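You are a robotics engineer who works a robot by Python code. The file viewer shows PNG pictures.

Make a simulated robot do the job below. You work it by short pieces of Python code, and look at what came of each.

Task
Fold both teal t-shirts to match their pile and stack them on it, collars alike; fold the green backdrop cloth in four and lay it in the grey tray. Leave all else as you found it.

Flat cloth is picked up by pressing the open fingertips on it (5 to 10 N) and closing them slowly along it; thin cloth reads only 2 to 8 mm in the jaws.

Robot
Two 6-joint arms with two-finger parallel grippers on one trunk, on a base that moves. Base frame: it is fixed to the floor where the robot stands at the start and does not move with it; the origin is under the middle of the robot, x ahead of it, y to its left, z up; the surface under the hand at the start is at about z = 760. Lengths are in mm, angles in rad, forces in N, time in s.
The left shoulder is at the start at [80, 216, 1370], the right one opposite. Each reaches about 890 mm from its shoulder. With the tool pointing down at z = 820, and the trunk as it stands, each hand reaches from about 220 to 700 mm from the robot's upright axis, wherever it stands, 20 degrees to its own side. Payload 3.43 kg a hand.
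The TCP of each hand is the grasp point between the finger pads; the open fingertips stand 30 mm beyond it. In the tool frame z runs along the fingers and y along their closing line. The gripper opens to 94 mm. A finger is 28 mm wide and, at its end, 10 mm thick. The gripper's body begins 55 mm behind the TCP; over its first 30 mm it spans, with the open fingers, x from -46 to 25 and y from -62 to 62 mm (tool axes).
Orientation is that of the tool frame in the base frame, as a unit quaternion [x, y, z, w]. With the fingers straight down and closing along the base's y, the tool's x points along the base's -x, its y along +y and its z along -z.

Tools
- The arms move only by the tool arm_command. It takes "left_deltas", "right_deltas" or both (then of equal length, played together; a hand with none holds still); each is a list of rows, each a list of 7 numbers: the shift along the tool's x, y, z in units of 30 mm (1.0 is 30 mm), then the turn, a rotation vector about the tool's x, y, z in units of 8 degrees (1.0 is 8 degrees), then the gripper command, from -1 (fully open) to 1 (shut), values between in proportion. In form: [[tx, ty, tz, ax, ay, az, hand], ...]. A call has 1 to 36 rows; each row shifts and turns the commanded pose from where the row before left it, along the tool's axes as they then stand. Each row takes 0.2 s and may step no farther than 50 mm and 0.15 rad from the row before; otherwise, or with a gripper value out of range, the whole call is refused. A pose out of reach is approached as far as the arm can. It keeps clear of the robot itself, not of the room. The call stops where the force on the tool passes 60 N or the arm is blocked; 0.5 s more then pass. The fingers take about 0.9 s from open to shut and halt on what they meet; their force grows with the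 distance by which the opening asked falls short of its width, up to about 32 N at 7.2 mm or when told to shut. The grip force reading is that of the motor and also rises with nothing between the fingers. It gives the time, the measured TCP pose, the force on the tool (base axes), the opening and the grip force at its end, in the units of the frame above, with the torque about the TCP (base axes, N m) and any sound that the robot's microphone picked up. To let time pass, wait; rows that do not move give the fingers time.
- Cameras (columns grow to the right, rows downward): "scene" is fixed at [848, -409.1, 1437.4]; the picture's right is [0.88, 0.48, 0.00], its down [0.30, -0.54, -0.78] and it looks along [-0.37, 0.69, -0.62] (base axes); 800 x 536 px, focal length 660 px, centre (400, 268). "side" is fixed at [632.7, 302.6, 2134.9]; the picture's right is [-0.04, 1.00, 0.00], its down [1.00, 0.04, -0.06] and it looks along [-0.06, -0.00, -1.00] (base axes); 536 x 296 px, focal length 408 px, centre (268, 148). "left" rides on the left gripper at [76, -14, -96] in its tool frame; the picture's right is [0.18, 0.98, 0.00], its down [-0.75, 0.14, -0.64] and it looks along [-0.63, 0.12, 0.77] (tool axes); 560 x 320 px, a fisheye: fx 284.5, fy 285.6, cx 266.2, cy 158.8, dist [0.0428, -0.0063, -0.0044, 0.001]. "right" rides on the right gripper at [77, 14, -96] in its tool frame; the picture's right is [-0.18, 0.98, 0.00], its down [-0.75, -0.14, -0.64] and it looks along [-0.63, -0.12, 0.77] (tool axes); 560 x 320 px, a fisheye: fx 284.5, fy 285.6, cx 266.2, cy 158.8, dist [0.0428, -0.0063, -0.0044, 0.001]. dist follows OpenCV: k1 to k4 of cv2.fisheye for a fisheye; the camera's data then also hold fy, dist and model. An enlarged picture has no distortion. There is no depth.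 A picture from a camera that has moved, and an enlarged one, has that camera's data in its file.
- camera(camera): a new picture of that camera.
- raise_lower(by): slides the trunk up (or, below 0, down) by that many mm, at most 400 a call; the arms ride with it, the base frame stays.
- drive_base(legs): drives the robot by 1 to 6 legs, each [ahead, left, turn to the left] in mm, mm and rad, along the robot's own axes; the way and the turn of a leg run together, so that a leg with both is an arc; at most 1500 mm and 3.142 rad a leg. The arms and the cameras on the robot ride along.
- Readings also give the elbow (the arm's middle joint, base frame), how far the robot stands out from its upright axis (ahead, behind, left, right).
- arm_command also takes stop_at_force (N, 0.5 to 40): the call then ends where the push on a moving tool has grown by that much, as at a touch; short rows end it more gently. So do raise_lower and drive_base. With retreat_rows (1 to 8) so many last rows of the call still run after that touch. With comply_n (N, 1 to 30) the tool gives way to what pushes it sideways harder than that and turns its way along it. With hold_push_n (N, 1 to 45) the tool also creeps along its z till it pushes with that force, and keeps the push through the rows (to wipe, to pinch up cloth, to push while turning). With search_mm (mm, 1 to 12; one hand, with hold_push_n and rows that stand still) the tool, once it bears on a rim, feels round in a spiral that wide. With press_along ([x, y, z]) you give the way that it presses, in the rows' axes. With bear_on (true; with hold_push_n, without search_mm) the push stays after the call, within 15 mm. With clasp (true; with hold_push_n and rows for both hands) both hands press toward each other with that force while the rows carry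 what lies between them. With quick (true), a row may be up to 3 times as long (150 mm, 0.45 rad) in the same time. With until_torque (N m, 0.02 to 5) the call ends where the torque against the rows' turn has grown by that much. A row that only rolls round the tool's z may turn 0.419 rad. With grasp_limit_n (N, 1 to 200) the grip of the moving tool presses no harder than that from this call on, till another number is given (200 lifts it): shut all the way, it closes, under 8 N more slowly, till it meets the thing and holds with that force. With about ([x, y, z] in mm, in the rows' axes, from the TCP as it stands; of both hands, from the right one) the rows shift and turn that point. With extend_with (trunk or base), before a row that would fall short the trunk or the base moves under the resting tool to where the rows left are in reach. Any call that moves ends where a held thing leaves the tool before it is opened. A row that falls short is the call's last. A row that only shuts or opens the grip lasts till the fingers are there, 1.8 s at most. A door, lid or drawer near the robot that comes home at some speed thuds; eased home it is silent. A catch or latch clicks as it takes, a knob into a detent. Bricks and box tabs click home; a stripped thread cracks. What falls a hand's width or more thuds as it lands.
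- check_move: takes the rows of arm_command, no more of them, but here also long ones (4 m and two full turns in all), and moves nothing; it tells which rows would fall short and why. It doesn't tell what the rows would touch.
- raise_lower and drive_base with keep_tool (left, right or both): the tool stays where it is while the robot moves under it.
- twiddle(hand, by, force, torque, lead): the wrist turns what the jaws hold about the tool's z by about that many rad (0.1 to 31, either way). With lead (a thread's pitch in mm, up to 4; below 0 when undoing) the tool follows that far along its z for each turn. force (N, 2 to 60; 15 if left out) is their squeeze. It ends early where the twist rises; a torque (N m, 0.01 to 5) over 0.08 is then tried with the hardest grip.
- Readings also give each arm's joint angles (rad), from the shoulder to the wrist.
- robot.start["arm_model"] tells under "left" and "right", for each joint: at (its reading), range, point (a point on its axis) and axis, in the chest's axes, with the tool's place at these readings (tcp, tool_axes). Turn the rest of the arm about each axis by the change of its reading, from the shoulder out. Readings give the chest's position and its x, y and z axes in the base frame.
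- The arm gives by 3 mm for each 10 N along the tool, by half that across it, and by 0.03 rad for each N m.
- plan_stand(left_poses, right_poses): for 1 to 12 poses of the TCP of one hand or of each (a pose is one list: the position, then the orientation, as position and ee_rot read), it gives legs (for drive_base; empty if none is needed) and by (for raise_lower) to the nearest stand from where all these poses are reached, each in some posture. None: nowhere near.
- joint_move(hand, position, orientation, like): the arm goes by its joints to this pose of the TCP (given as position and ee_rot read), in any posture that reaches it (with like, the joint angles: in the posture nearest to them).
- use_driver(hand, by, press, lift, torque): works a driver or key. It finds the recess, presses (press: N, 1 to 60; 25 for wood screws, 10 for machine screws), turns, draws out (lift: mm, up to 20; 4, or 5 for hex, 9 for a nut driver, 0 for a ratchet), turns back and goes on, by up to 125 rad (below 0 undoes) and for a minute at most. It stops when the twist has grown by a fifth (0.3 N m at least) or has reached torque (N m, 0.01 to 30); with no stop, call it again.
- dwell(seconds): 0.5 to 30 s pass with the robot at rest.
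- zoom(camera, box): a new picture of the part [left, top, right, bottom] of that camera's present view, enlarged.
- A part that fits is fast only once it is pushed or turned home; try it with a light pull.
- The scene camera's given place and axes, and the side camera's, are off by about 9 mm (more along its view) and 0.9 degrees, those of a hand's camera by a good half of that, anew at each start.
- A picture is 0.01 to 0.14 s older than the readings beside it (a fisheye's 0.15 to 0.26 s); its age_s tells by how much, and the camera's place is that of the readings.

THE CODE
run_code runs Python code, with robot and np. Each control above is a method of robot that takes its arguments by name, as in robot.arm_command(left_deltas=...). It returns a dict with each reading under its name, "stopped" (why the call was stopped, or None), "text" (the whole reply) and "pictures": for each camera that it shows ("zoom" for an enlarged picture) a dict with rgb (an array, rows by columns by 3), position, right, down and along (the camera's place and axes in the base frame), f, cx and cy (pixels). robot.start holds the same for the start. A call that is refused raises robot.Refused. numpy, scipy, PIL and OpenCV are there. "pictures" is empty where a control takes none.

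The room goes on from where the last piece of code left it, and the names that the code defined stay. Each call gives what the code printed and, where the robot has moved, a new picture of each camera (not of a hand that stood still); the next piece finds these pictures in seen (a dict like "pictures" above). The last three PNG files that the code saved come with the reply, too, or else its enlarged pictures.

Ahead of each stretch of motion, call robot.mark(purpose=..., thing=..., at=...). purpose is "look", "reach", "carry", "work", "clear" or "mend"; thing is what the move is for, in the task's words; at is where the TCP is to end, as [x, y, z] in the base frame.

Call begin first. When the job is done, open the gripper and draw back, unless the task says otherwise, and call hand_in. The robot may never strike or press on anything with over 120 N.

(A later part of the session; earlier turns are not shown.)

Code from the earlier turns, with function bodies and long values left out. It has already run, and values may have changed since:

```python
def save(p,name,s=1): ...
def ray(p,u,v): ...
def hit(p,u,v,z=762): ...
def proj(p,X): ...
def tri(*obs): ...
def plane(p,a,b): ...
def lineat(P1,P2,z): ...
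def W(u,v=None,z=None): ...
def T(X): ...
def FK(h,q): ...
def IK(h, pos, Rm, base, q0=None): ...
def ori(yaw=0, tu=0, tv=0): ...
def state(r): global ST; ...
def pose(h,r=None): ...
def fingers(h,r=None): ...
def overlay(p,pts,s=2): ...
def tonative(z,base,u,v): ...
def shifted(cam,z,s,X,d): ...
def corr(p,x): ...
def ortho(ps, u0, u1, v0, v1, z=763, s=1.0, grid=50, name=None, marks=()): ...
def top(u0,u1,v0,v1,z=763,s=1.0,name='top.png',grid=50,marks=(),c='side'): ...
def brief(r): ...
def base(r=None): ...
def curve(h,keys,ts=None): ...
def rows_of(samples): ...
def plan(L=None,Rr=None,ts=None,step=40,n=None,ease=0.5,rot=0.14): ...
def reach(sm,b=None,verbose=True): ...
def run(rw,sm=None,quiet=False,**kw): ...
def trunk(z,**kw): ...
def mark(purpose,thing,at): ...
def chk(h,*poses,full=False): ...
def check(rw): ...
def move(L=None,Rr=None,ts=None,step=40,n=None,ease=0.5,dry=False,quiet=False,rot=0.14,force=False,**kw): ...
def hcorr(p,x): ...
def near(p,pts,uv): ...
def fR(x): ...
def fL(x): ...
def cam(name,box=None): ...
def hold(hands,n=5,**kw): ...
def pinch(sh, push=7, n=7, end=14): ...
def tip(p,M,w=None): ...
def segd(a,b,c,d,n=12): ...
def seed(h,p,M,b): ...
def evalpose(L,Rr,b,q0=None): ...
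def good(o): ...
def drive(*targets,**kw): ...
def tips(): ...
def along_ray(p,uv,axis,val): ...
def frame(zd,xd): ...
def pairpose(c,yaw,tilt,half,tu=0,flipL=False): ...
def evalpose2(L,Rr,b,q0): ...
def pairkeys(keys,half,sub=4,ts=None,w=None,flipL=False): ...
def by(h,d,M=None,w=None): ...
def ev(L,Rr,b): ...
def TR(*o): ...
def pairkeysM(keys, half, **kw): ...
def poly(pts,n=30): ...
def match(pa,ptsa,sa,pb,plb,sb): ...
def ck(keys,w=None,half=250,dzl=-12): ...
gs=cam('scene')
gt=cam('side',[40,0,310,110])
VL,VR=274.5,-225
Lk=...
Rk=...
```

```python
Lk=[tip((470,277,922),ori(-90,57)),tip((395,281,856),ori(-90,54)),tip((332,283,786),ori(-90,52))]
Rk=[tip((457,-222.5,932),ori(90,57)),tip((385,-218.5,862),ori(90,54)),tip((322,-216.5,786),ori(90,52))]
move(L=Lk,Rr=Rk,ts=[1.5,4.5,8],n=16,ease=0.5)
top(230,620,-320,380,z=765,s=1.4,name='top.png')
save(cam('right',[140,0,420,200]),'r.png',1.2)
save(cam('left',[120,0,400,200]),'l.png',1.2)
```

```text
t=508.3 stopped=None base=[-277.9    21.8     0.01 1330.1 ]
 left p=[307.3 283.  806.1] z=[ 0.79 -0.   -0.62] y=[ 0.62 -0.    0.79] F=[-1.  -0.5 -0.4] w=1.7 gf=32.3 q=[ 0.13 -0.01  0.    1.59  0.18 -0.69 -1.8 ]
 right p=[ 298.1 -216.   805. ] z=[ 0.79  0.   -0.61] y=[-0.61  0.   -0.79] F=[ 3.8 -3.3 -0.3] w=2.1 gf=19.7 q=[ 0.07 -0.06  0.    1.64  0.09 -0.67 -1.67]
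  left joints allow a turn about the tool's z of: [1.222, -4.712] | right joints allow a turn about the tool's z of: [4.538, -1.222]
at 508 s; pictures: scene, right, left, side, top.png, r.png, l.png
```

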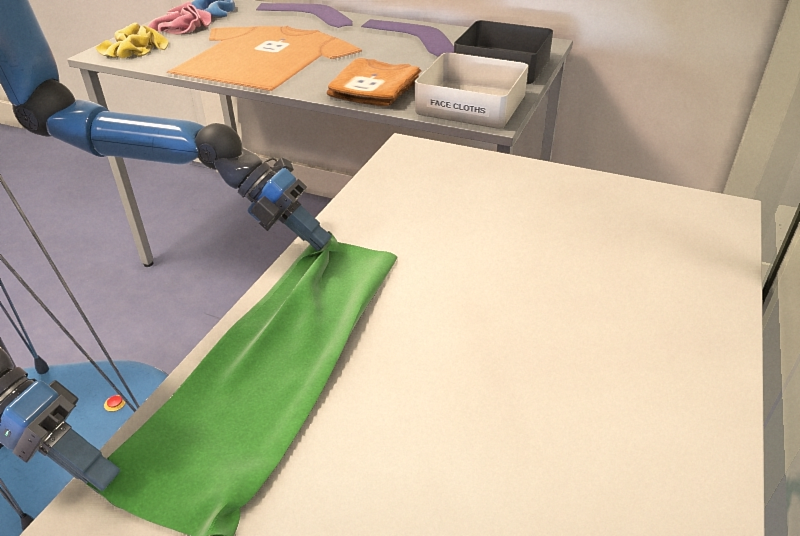

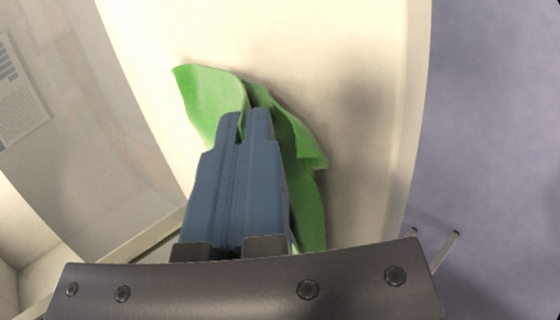

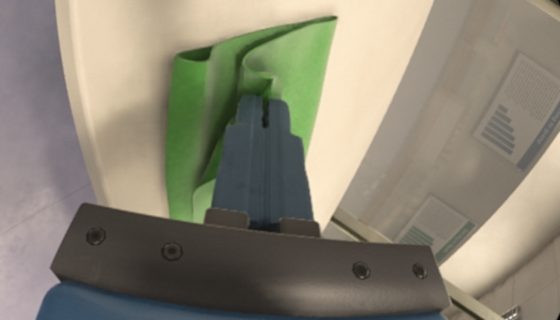

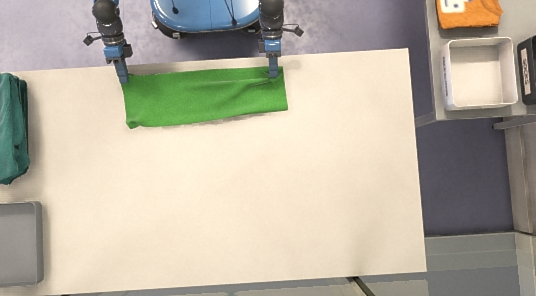

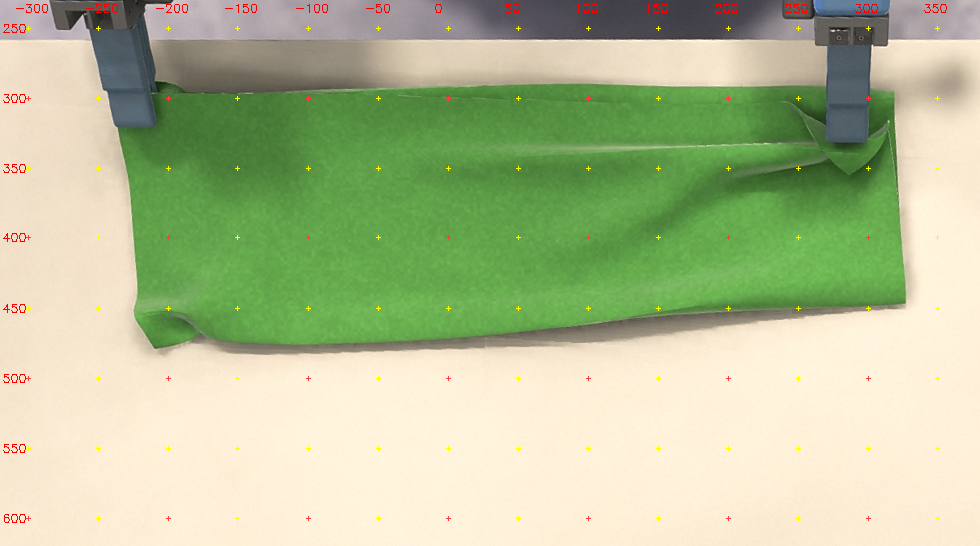

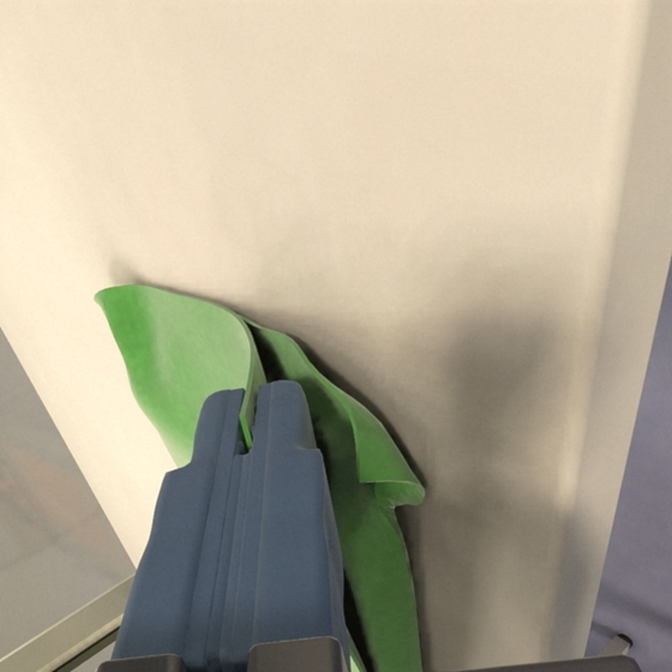

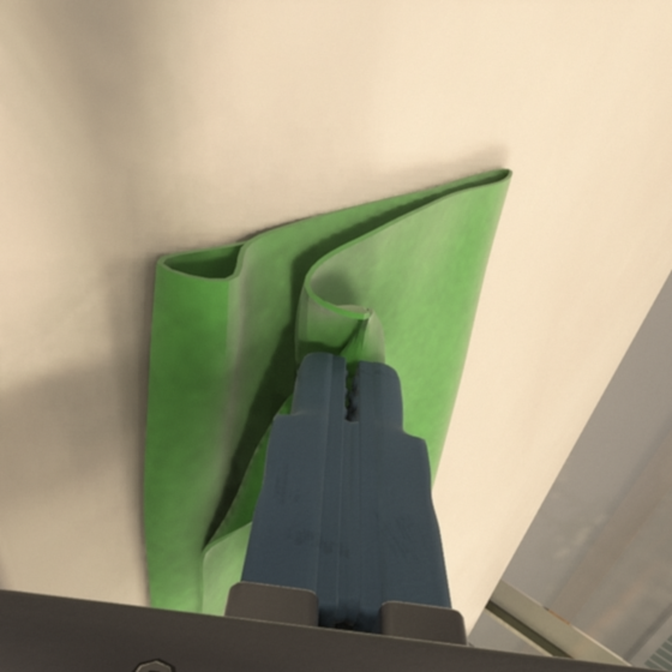

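```python
save(cam('left',[150,30,260,110]),'l.png',1.4)
save(cam('right',[240,70,350,200]),'r.png',1.2)
save(cam('scene',[200,215,420,380]),'s.png',1.5)
```

```text
at 508 s; pictures: l.png, r.png, s.png
```

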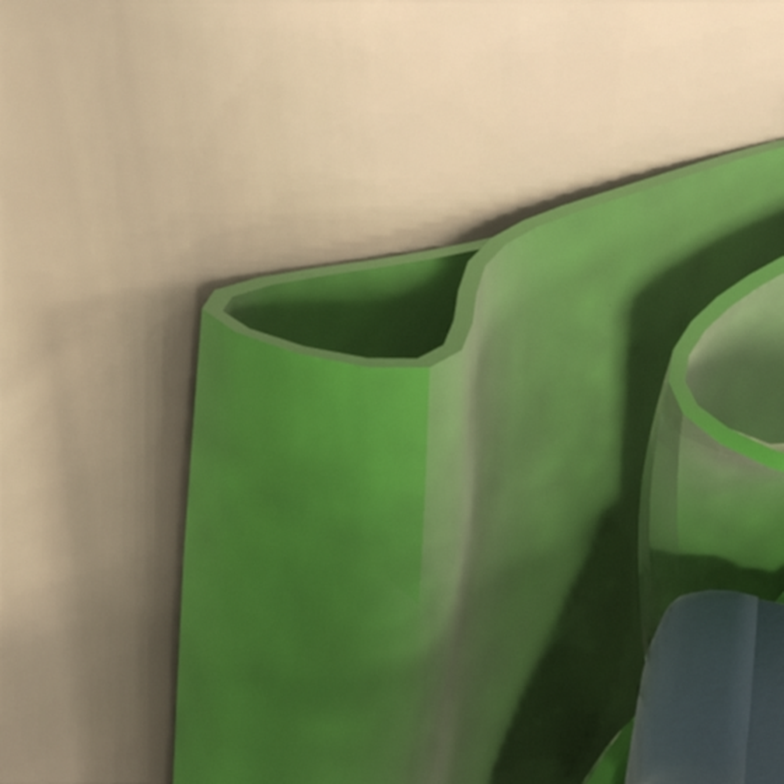

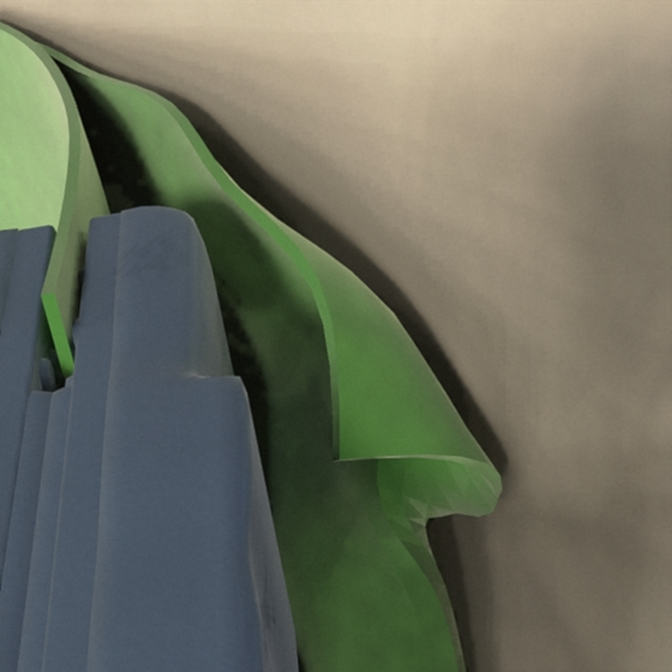

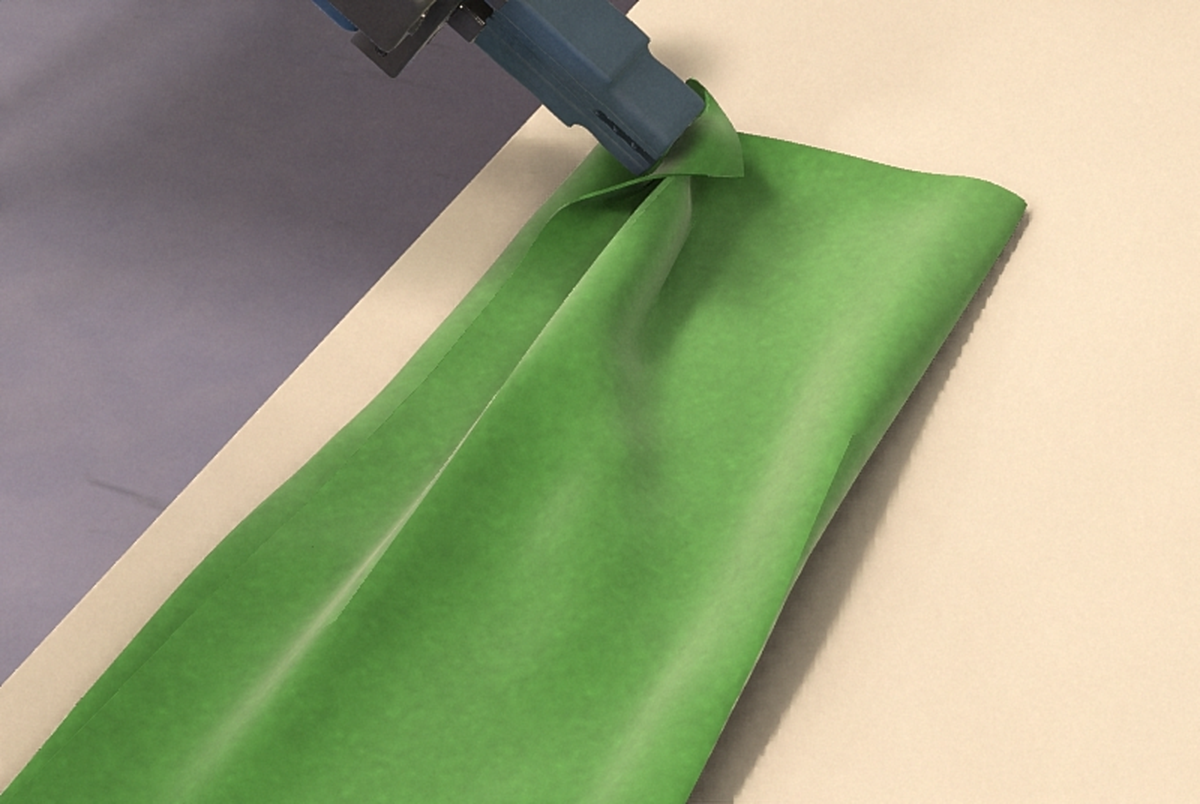

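```python
mark('mend','green backdrop cloth: its lower edge tucked under, lay it anew',(360,-222,1105))
Lk=[tip((400,280,870),ori(-90,54)),tip((405,277,980),ori(-90,56)),tip((350,275,1075),ori(-90,58))]
Rk=[tip((392,-219,876),ori(90,54)),tip((398,-222,990),ori(90,56)),tip((338,-224,1088),ori(90,58))]
move(L=Lk,Rr=Rk,step=30,quiet=True)
trunk(1392)
Lk=[tip((290,275,1140),ori(-90,58)),tip((232,275,1122),ori(-90,57)),tip((228,275,1072),ori(-90,54))]
Rk=[tip((272,-224,1153),ori(90,58)),tip((208,-224,1136),ori(90,57)),tip((204,-224,1088),ori(90,54))]
move(L=Lk,Rr=Rk,step=16,ease=0.5)
save(cam('scene',[0,120,500,536]),'s.png',1.3)
```

```text
t=513.7 stopped=None base=[-277.9    21.8     0.01 1392.1 ]
 left p=[ 324.6  276.3 1151.6] z=[ 0.85  0.   -0.53] y=[0.53 0.   0.85] F=[-0.6 -1.4 -0.4] w=1.7 gf=31.5 q=[ 0.1   0.22  0.    2.2   0.1  -1.42 -1.65]
 right p=[ 313.8 -223.6 1164.8] z=[ 0.85 -0.01 -0.53] y=[-0.53 -0.   -0.85] F=[ 4.3 -3.1 -1.5] w=2.1 gf=19.0 q=[ 0.09  0.22  0.    2.26  0.06 -1.48 -1.62]
check: 19 right hand would fall short: row 10, 11, 12 (row 10: joint 3 at its end (1 is at the shoulder); short by 11.0 mm and 0.0 rad; another posture of the arm reaches the last pose; with extend_with the robot looks for a place from which the rows are in reach)
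 reach left n 19 err 0 elbow zmin 1028 q [ 0.14 -0.16  0.    2.45  0.13 -1.35 -1.69]
 reach right n 19 err [ 0  0  0  0  0  0  0  0  0  0  7 16 22 22 19 16 11  7  2  0] elbow zmin 1028 q [ 0.16 -0.22  0.    2.56  0.12 -1.41 -1.68]
Traceback (most recent call last):
  File "code170", line 8, in <module>
    move(L=Lk,Rr=Rk,step=16,ease=0.5)
    ~~~~^^^^^^^^^^^^^^^^^^^^^^^^^^^^^
  File "code12", line 17, in move
    if not ok and not force: raise Exception('not in reach')
                             ^^^^^^^^^^^^^^^^^^^^^^^^^^^^^^^
Exception: not in reach
at 514 s; pictures: scene, right, left, side
```

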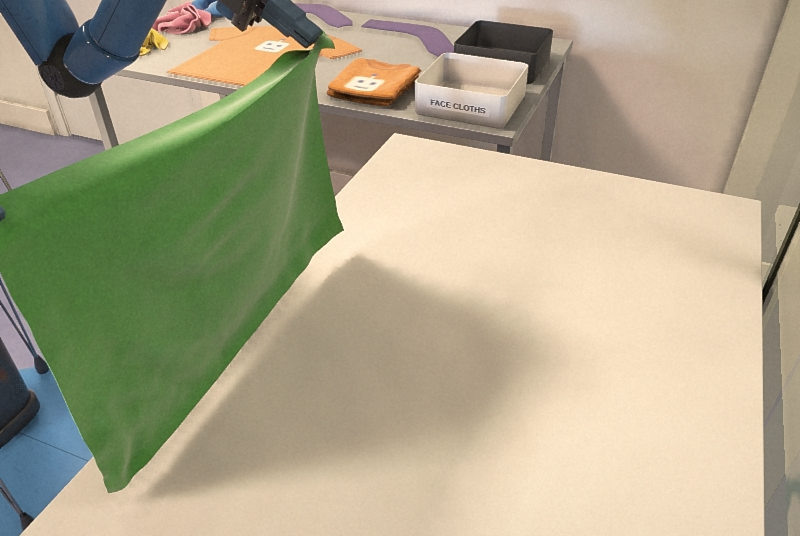

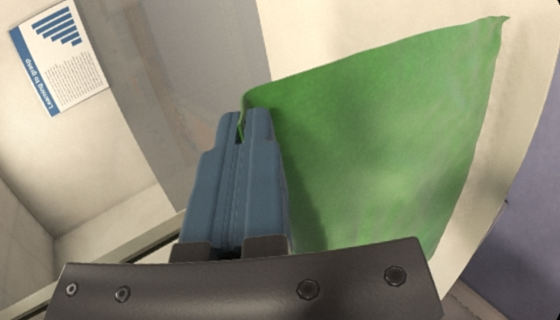

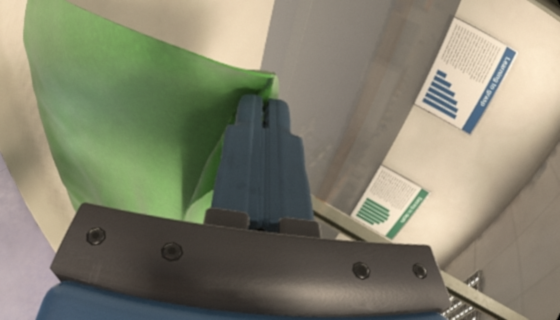

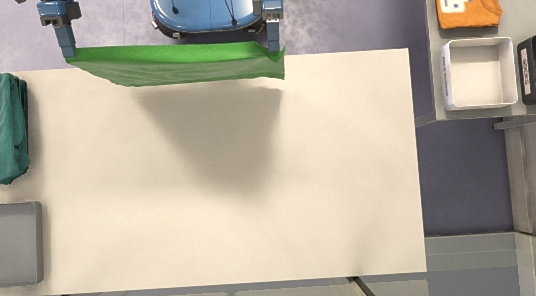

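```python
Lk=[tip((290,275,1138),ori(-90,55)),tip((238,275,1120),ori(-90,52)),tip((234,275,1070),ori(-90,50))]
Rk=[tip((272,-224,1150),ori(90,55)),tip((220,-224,1132),ori(90,52)),tip((214,-224,1086),ori(90,50))]
move(L=Lk,Rr=Rk,step=14,ease=0.5)
save(cam('scene',[0,120,500,536]),'s.png',1.3)
save(cam('side',[40,0,310,110]),'t.png',2.4)
```

```text
check: 19 right hand would fall short: row 11, 12 (row 11: joint 3 at its end (1 is at the shoulder); short by 3.0 mm and 0.0 rad; another posture of the arm reaches the last pose; with extend_with the robot looks for a place from which the rows are in reach)
 reach left n 19 err 0 elbow zmin 1028 q [ 0.13 -0.09  0.    2.43  0.11 -1.47 -1.67]
 reach right n 19 err [0 0 0 0 0 0 0 0 0 0 0 1 6 8 6 4 0 0 0 0] elbow zmin 1028 q [ 0.15 -0.13  0.    2.53  0.1  -1.53 -1.66]
Traceback (most recent call last):
  File "code171", line 3, in <module>
    move(L=Lk,Rr=Rk,step=14,ease=0.5)
    ~~~~^^^^^^^^^^^^^^^^^^^^^^^^^^^^^
  File "code12", line 17, in move
    if not ok and not force: raise Exception('not in reach')
                             ^^^^^^^^^^^^^^^^^^^^^^^^^^^^^^^
Exception: not in reach
at 517 s; pictures: scene, side
```

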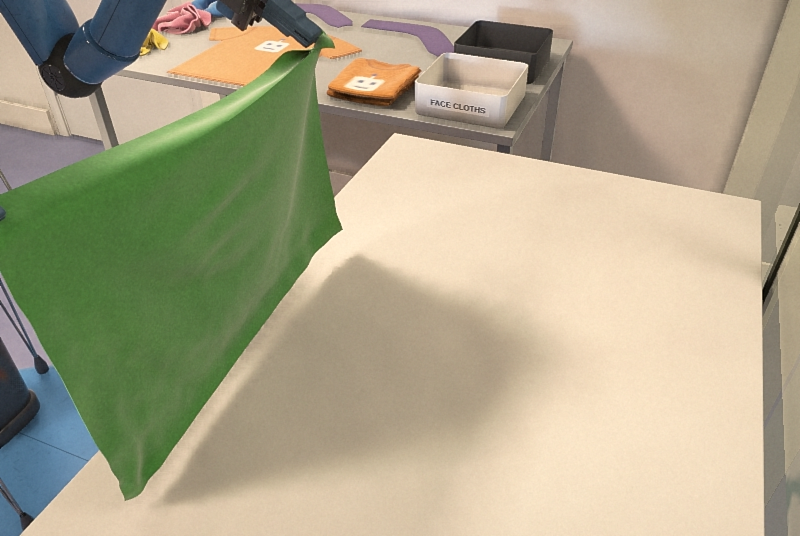

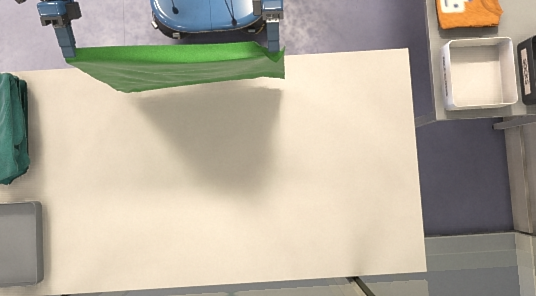

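```python
Lk=[tip((290,275,1138),ori(-90,53)),tip((238,275,1120),ori(-90,48)),tip((234,275,1070),ori(-90,47))]
Rk=[tip((272,-224,1150),ori(90,53)),tip((221,-224,1132),ori(90,47)),tip((214,-224,1086),ori(90,47))]
move(L=Lk,Rr=Rk,step=13,ease=0.5)
save(cam('scene',[0,120,500,536]),'s.png',1.3)
save(cam('side',[40,0,310,110]),'t.png',2.4)
```

```text
check: 19 right hand would fall short: row 13 (row 13: joint 3 at its end (1 is at the shoulder); short by 6.0 mm and 0.017 rad; another posture of the arm reaches the last pose; with extend_with the robot looks for a place from which the rows are in reach)
 reach left n 19 err 0 elbow zmin 1028 q [ 0.13 -0.05  0.    2.42  0.1  -1.55 -1.67]
 reach right n 19 err [0 0 0 0 0 0 0 0 0 0 0 0 0 1 2 1 0 0 0 0] elbow zmin 1028 q [ 0.14 -0.09  0.    2.52  0.1  -1.62 -1.66]
Traceback (most recent call last):
  File "code172", line 3, in <module>
    move(L=Lk,Rr=Rk,step=13,ease=0.5)
    ~~~~^^^^^^^^^^^^^^^^^^^^^^^^^^^^^
  File "code12", line 17, in move
    if not ok and not force: raise Exception('not in reach')
                             ^^^^^^^^^^^^^^^^^^^^^^^^^^^^^^^
Exception: not in reach
at 517 s; pictures: scene, side
```

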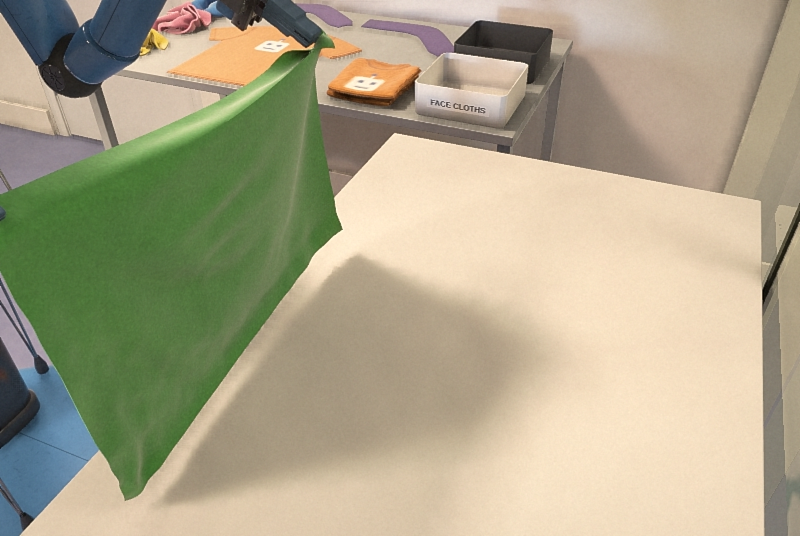

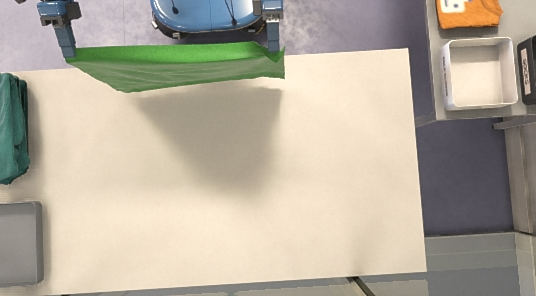

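```python
move(L=[tip((296,275,1138),ori(-90,54))],Rr=[tip((272,-224,1152),ori(90,54))],step=14,quiet=True)
drive((-352,22,0.01))
move(L=[by('left',(0,0,-66))],Rr=[by('right',(0,0,-66))],step=14,quiet=True)
print(tips())
save(cam('scene',[0,120,500,536]),'s.png',1.3)
save(cam('side',[40,0,310,110]),'t.png',2.4)
```

```text
t=520.8 stopped=None base=[-353.56   18.78    0.01 1392.1 ]
 left p=[ 193.9  274.9 1158.5] z=[ 0.81 -0.01 -0.58] y=[ 0.58 -0.    0.81] F=[-0.9 -0.4  0.9] w=1.7 gf=31.5 q=[ 0.13  0.16  0.    2.36  0.12 -1.58 -1.65]
 right p=[ 169.  -224.4 1172.3] z=[ 0.81  0.   -0.58] y=[-0.58  0.01 -0.81] F=[ 4.9 -4.3 -1. ] w=2.1 gf=19.4 q=[ 0.11  0.13  0.    2.47  0.08 -1.66 -1.62]
[array([ 221.06,  273.4 , 1073.27]), array([ 195.83, -224.74, 1086.8 ])]
at 525 s; pictures: scene, right, left, side, s.png, t.png
```

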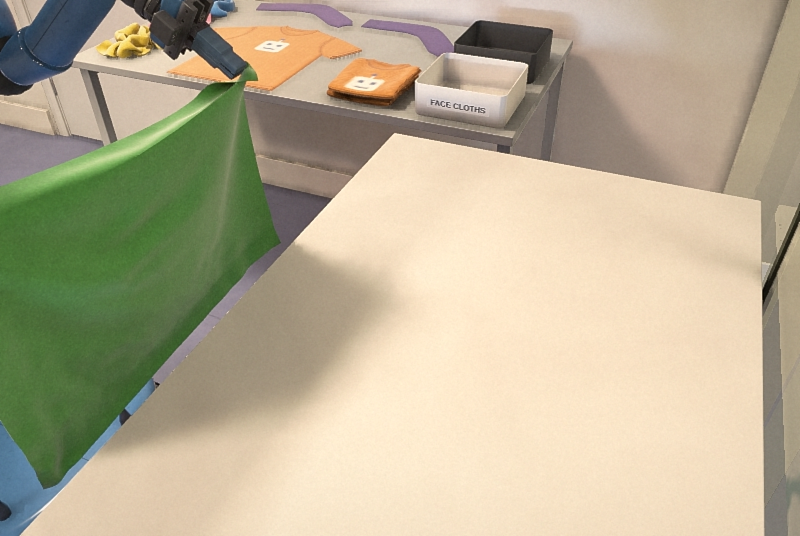

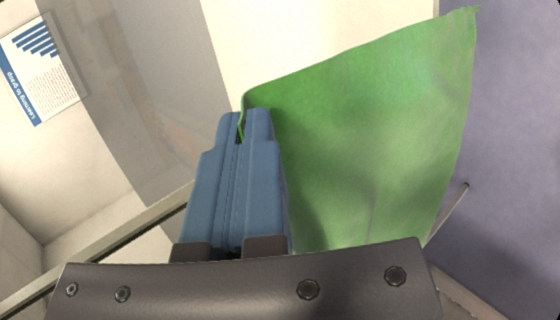

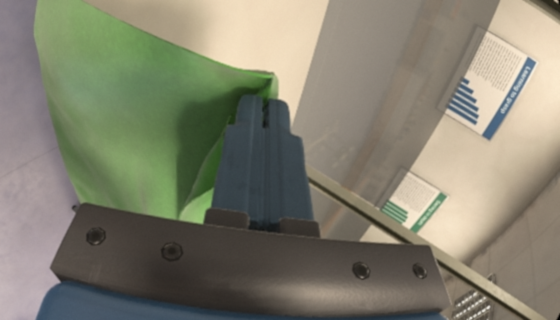

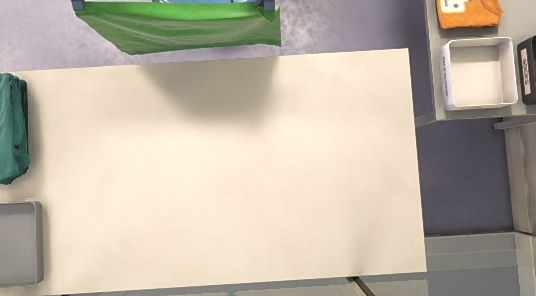

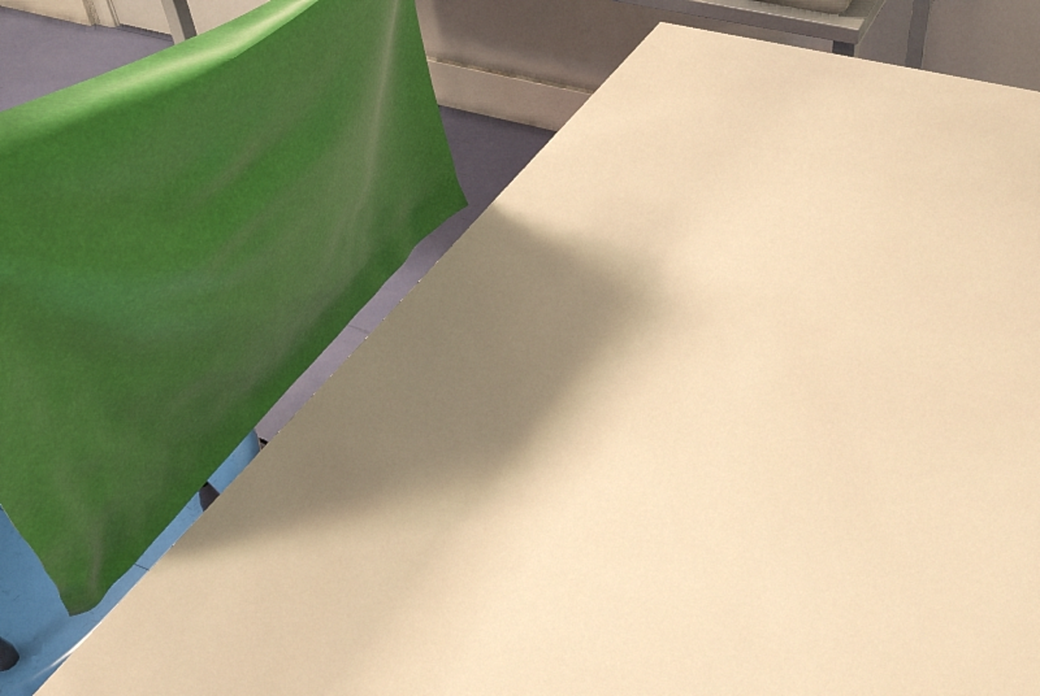

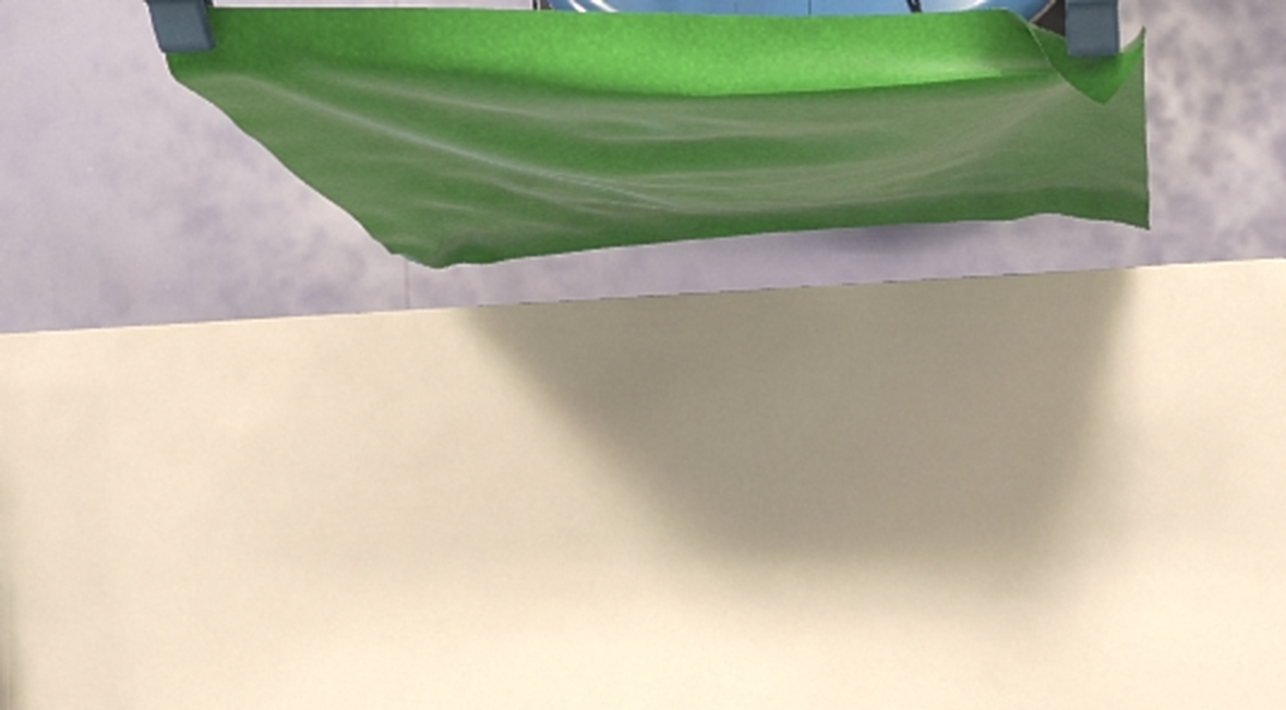

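```python
mark('work','green backdrop cloth: lay it down and fold it in half',(300,-216,803))
drive((-245,20,0.01))
move(L=[tip((360,274,1068),ori(-90,55)),tip((402,274,1048),ori(-90,56))],Rr=[tip((342,-224,1082),ori(90,55)),tip((390,-224,1062),ori(90,56))],step=14,ease=0.4)
top(230,620,-320,380,z=762,s=1.4,name='top.png')
save(cam('right',[330,0,560,220]),'r.png',1.2)
save(cam('left',[0,0,230,220]),'l.png',1.2)
```

```text
t=526.9 stopped=None base=[-240.97   24.39    0.01 1392.1 ]
 left p=[ 312.6  274.6 1089. ] z=[ 0.81 -0.01 -0.59] y=[0.59 0.   0.81] F=[-0.7 -0.2 -0.1] w=1.7 gf=31.6 q=[ 0.12  0.02  0.    2.27  0.12 -1.35 -1.67]
 right p=[ 287.4 -223.9 1102.7] z=[ 0.81  0.   -0.59] y=[-0.59  0.01 -0.81] F=[ 3.1 -3.4  1.4] w=2.1 gf=19.4 q=[ 0.11 -0.03  0.    2.38  0.09 -1.41 -1.64]
t=529.5 stopped=None base=[-241.07   24.4     0.01 1392.1 ]
 left p=[ 374.1  273.8 1067.2] z=[ 0.83  0.   -0.56] y=[ 0.56 -0.    0.83] F=[-1.4 -1.   0.1] w=1.7 gf=31.6 q=[ 0.09  0.12  0.    2.03  0.08 -1.18 -1.66]
 right p=[ 361.8 -223.6 1080. ] z=[ 0.83 -0.   -0.56] y=[-0.56  0.   -0.83] F=[ 4.1 -2.3 -1. ] w=2.1 gf=20.0 q=[ 0.09  0.1   0.    2.11  0.07 -1.23 -1.64]
  left joints allow a turn about the tool's z of: [1.222, -4.538] | right joints allow a turn about the tool's z of: [4.538, -1.222]
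at 530 s; pictures: scene, right, left, side, top.png, r.png, l.png
```

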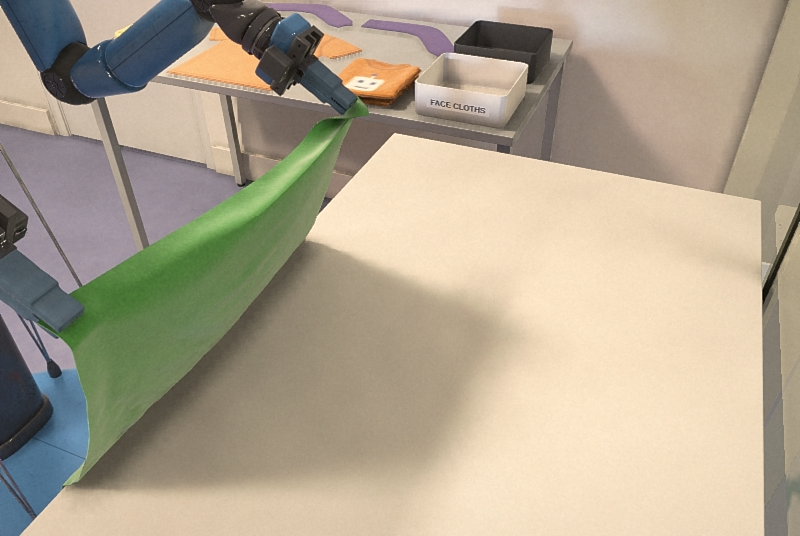

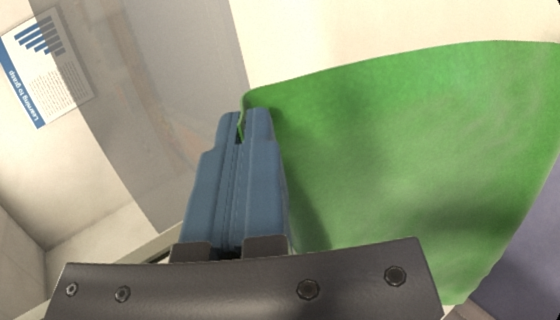

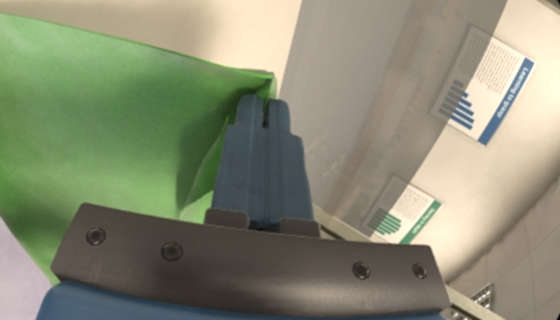

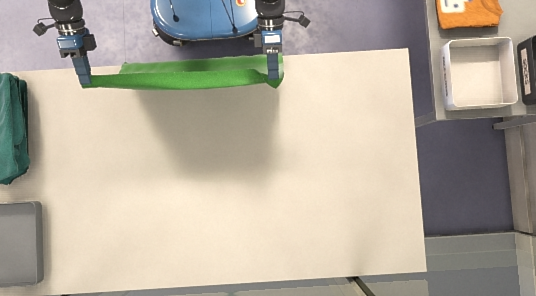

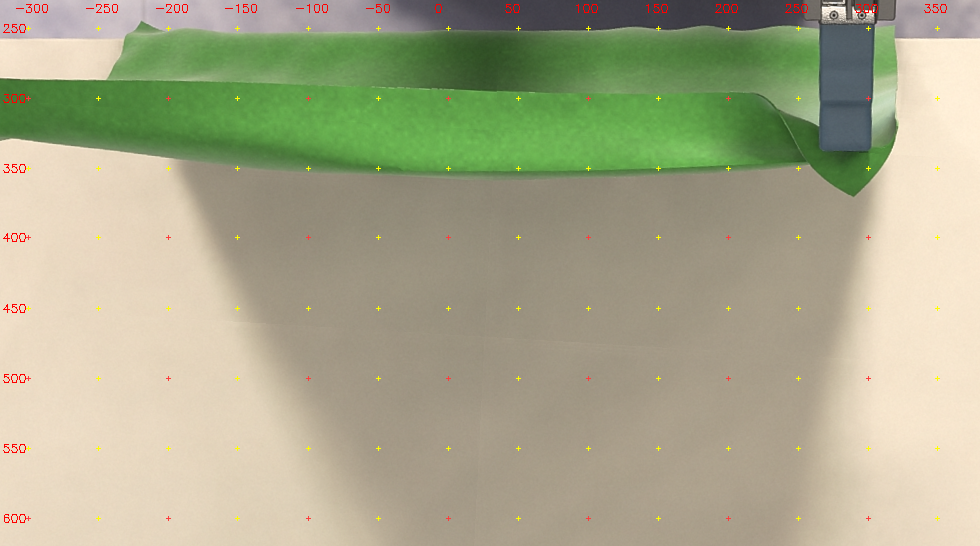

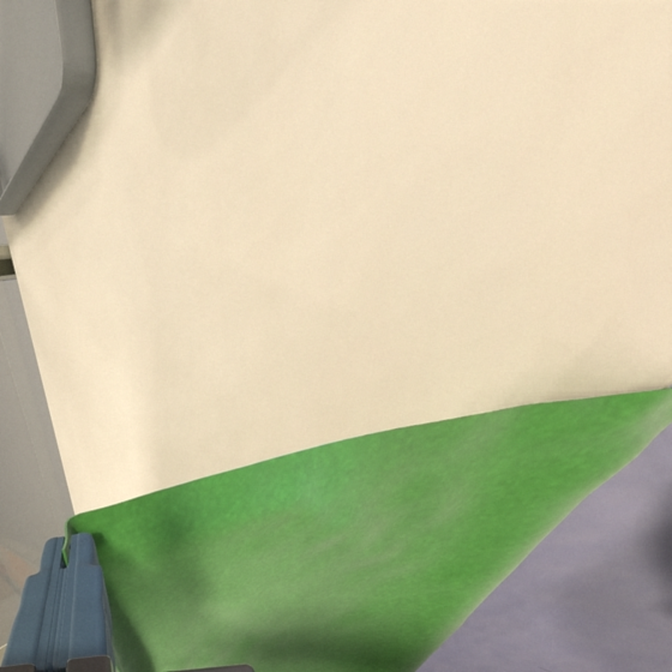

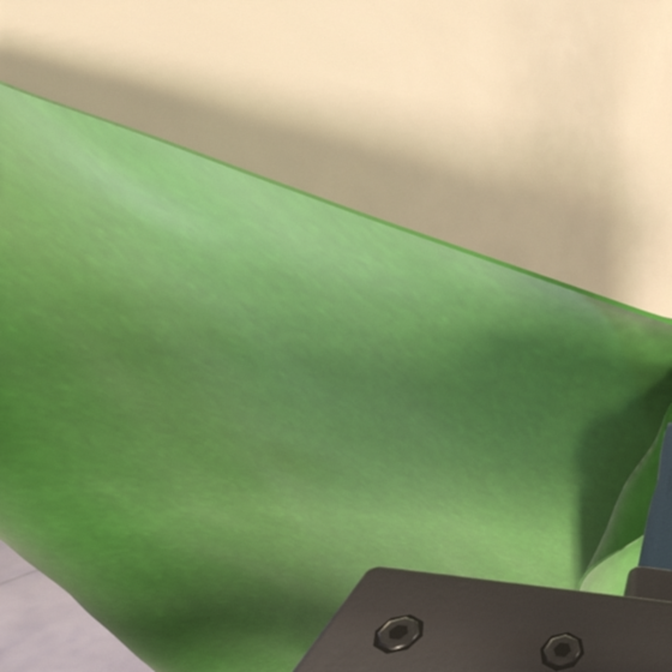

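```python
Lk=[tip((455,275,1044),ori(-90,57)),tip((492,276,995),ori(-90,58)),tip((520,277,932),ori(-90,58))]
Rk=[tip((443,-224,1058),ori(90,57)),tip((480,-223,1009),ori(90,58)),tip((508,-222,945),ori(90,58))]
move(L=Lk,Rr=Rk,step=16,ease=0.4)
top(230,620,-320,380,z=762,s=1.4,name='top.png')
save(cam('scene',[0,150,500,536]),'s.png',1.3)
```

```text
t=534.1 stopped=None base=[-241.07   24.4     0.01 1392.1 ]
 left p=[494.9 276.2 947.6] z=[ 0.85 -0.   -0.53] y=[0.53 0.   0.85] F=[-2.7 -0.4  0.3] w=1.7 gf=32.0 q=[ 0.08  0.37  0.    1.29  0.12 -0.65 -1.7 ]
 right p=[ 483.2 -222.   962.1] z=[ 0.85  0.01 -0.53] y=[-0.53  0.   -0.85] F=[ 5.4 -2.4  0.1] w=2.1 gf=19.6 q=[ 0.07  0.32  0.    1.4   0.09 -0.71 -1.67]
  left joints allow a turn about the tool's z of: [1.222, -4.712] | right joints allow a turn about the tool's z of: [4.538, -1.222]
at 535 s; pictures: scene, right, left, side, top.png, s.png
```

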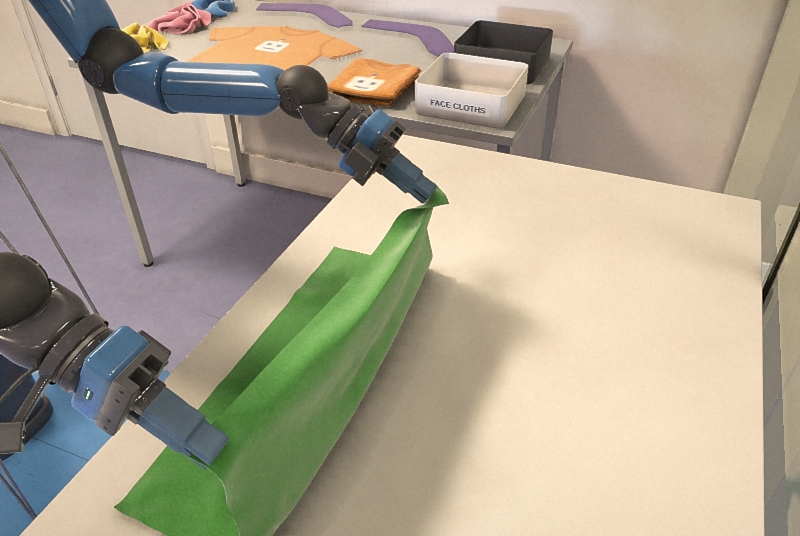

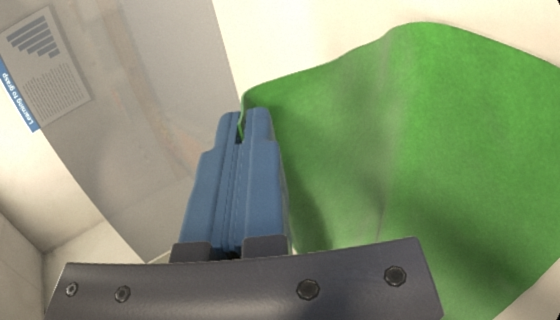

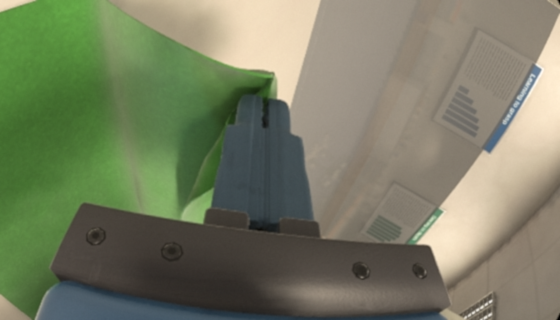

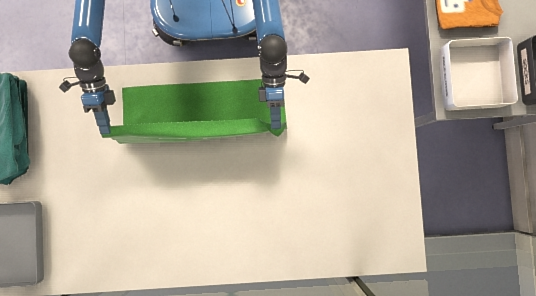

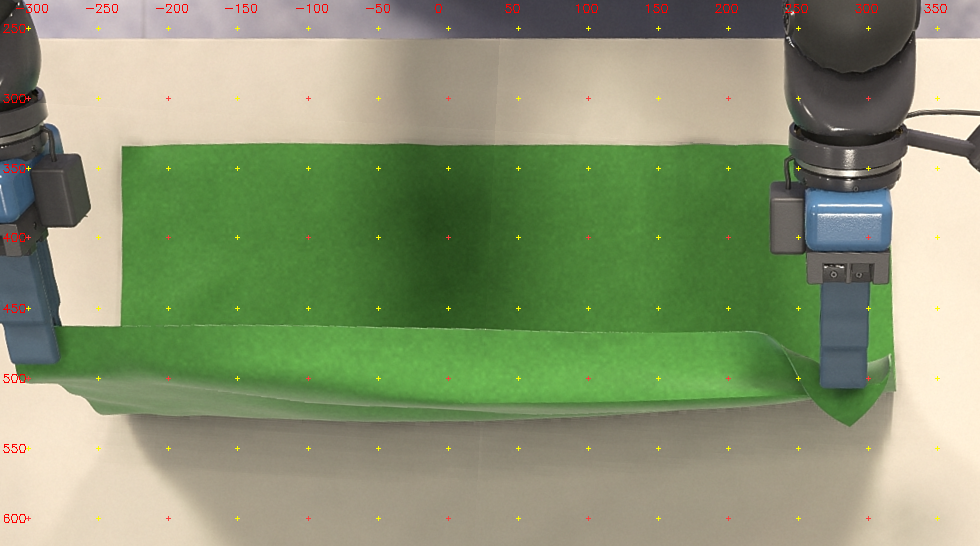

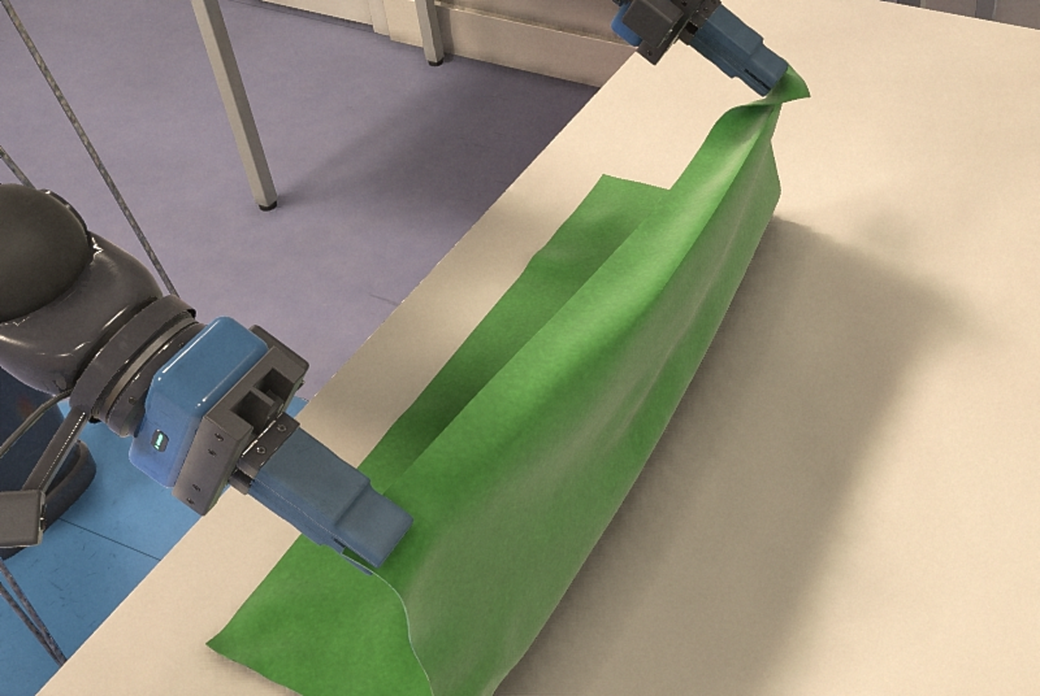

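```python
Lk=[tip((490,278,918),ori(-90,57)),tip((425,280,854),ori(-90,54)),tip((364,281,786),ori(-90,50))]
Rk=[tip((480,-221,929),ori(90,57)),tip((417,-219.5,860),ori(90,54)),tip((357,-219,786),ori(90,50))]
move(L=Lk,Rr=Rk,ts=[1.5,4.5,8],n=16,ease=0.5)
top(230,620,-320,380,z=765,s=1.4,name='top.png')
save(cam('right',[140,0,420,200]),'r.png',1.2)
save(cam('left',[120,0,400,200]),'l.png',1.2)
```

```text
t=538.2 stopped=None base=[-241.07   24.4     0.01 1392.1 ]
 left p=[341.4 280.8 804.3] z=[ 0.77  0.   -0.64] y=[ 0.64 -0.    0.77] F=[0.1 0.3 0.8] w=1.7 gf=32.5 q=[ 0.12  0.02  0.    1.37  0.2  -0.52 -1.83]
 right p=[ 333.  -219.4  805.3] z=[ 0.76 -0.   -0.65] y=[-0.65  0.   -0.76] F=[ 3.4 -4.8 -0.4] w=2.1 gf=20.0 q=[ 0.08 -0.02  0.    1.42  0.1  -0.53 -1.71]
  left joints allow a turn about the tool's z of: [1.047, -4.712] | right joints allow a turn about the tool's z of: [4.712, -1.222]
at 538 s; pictures: scene, right, left, side, top.png, r.png, l.png
```

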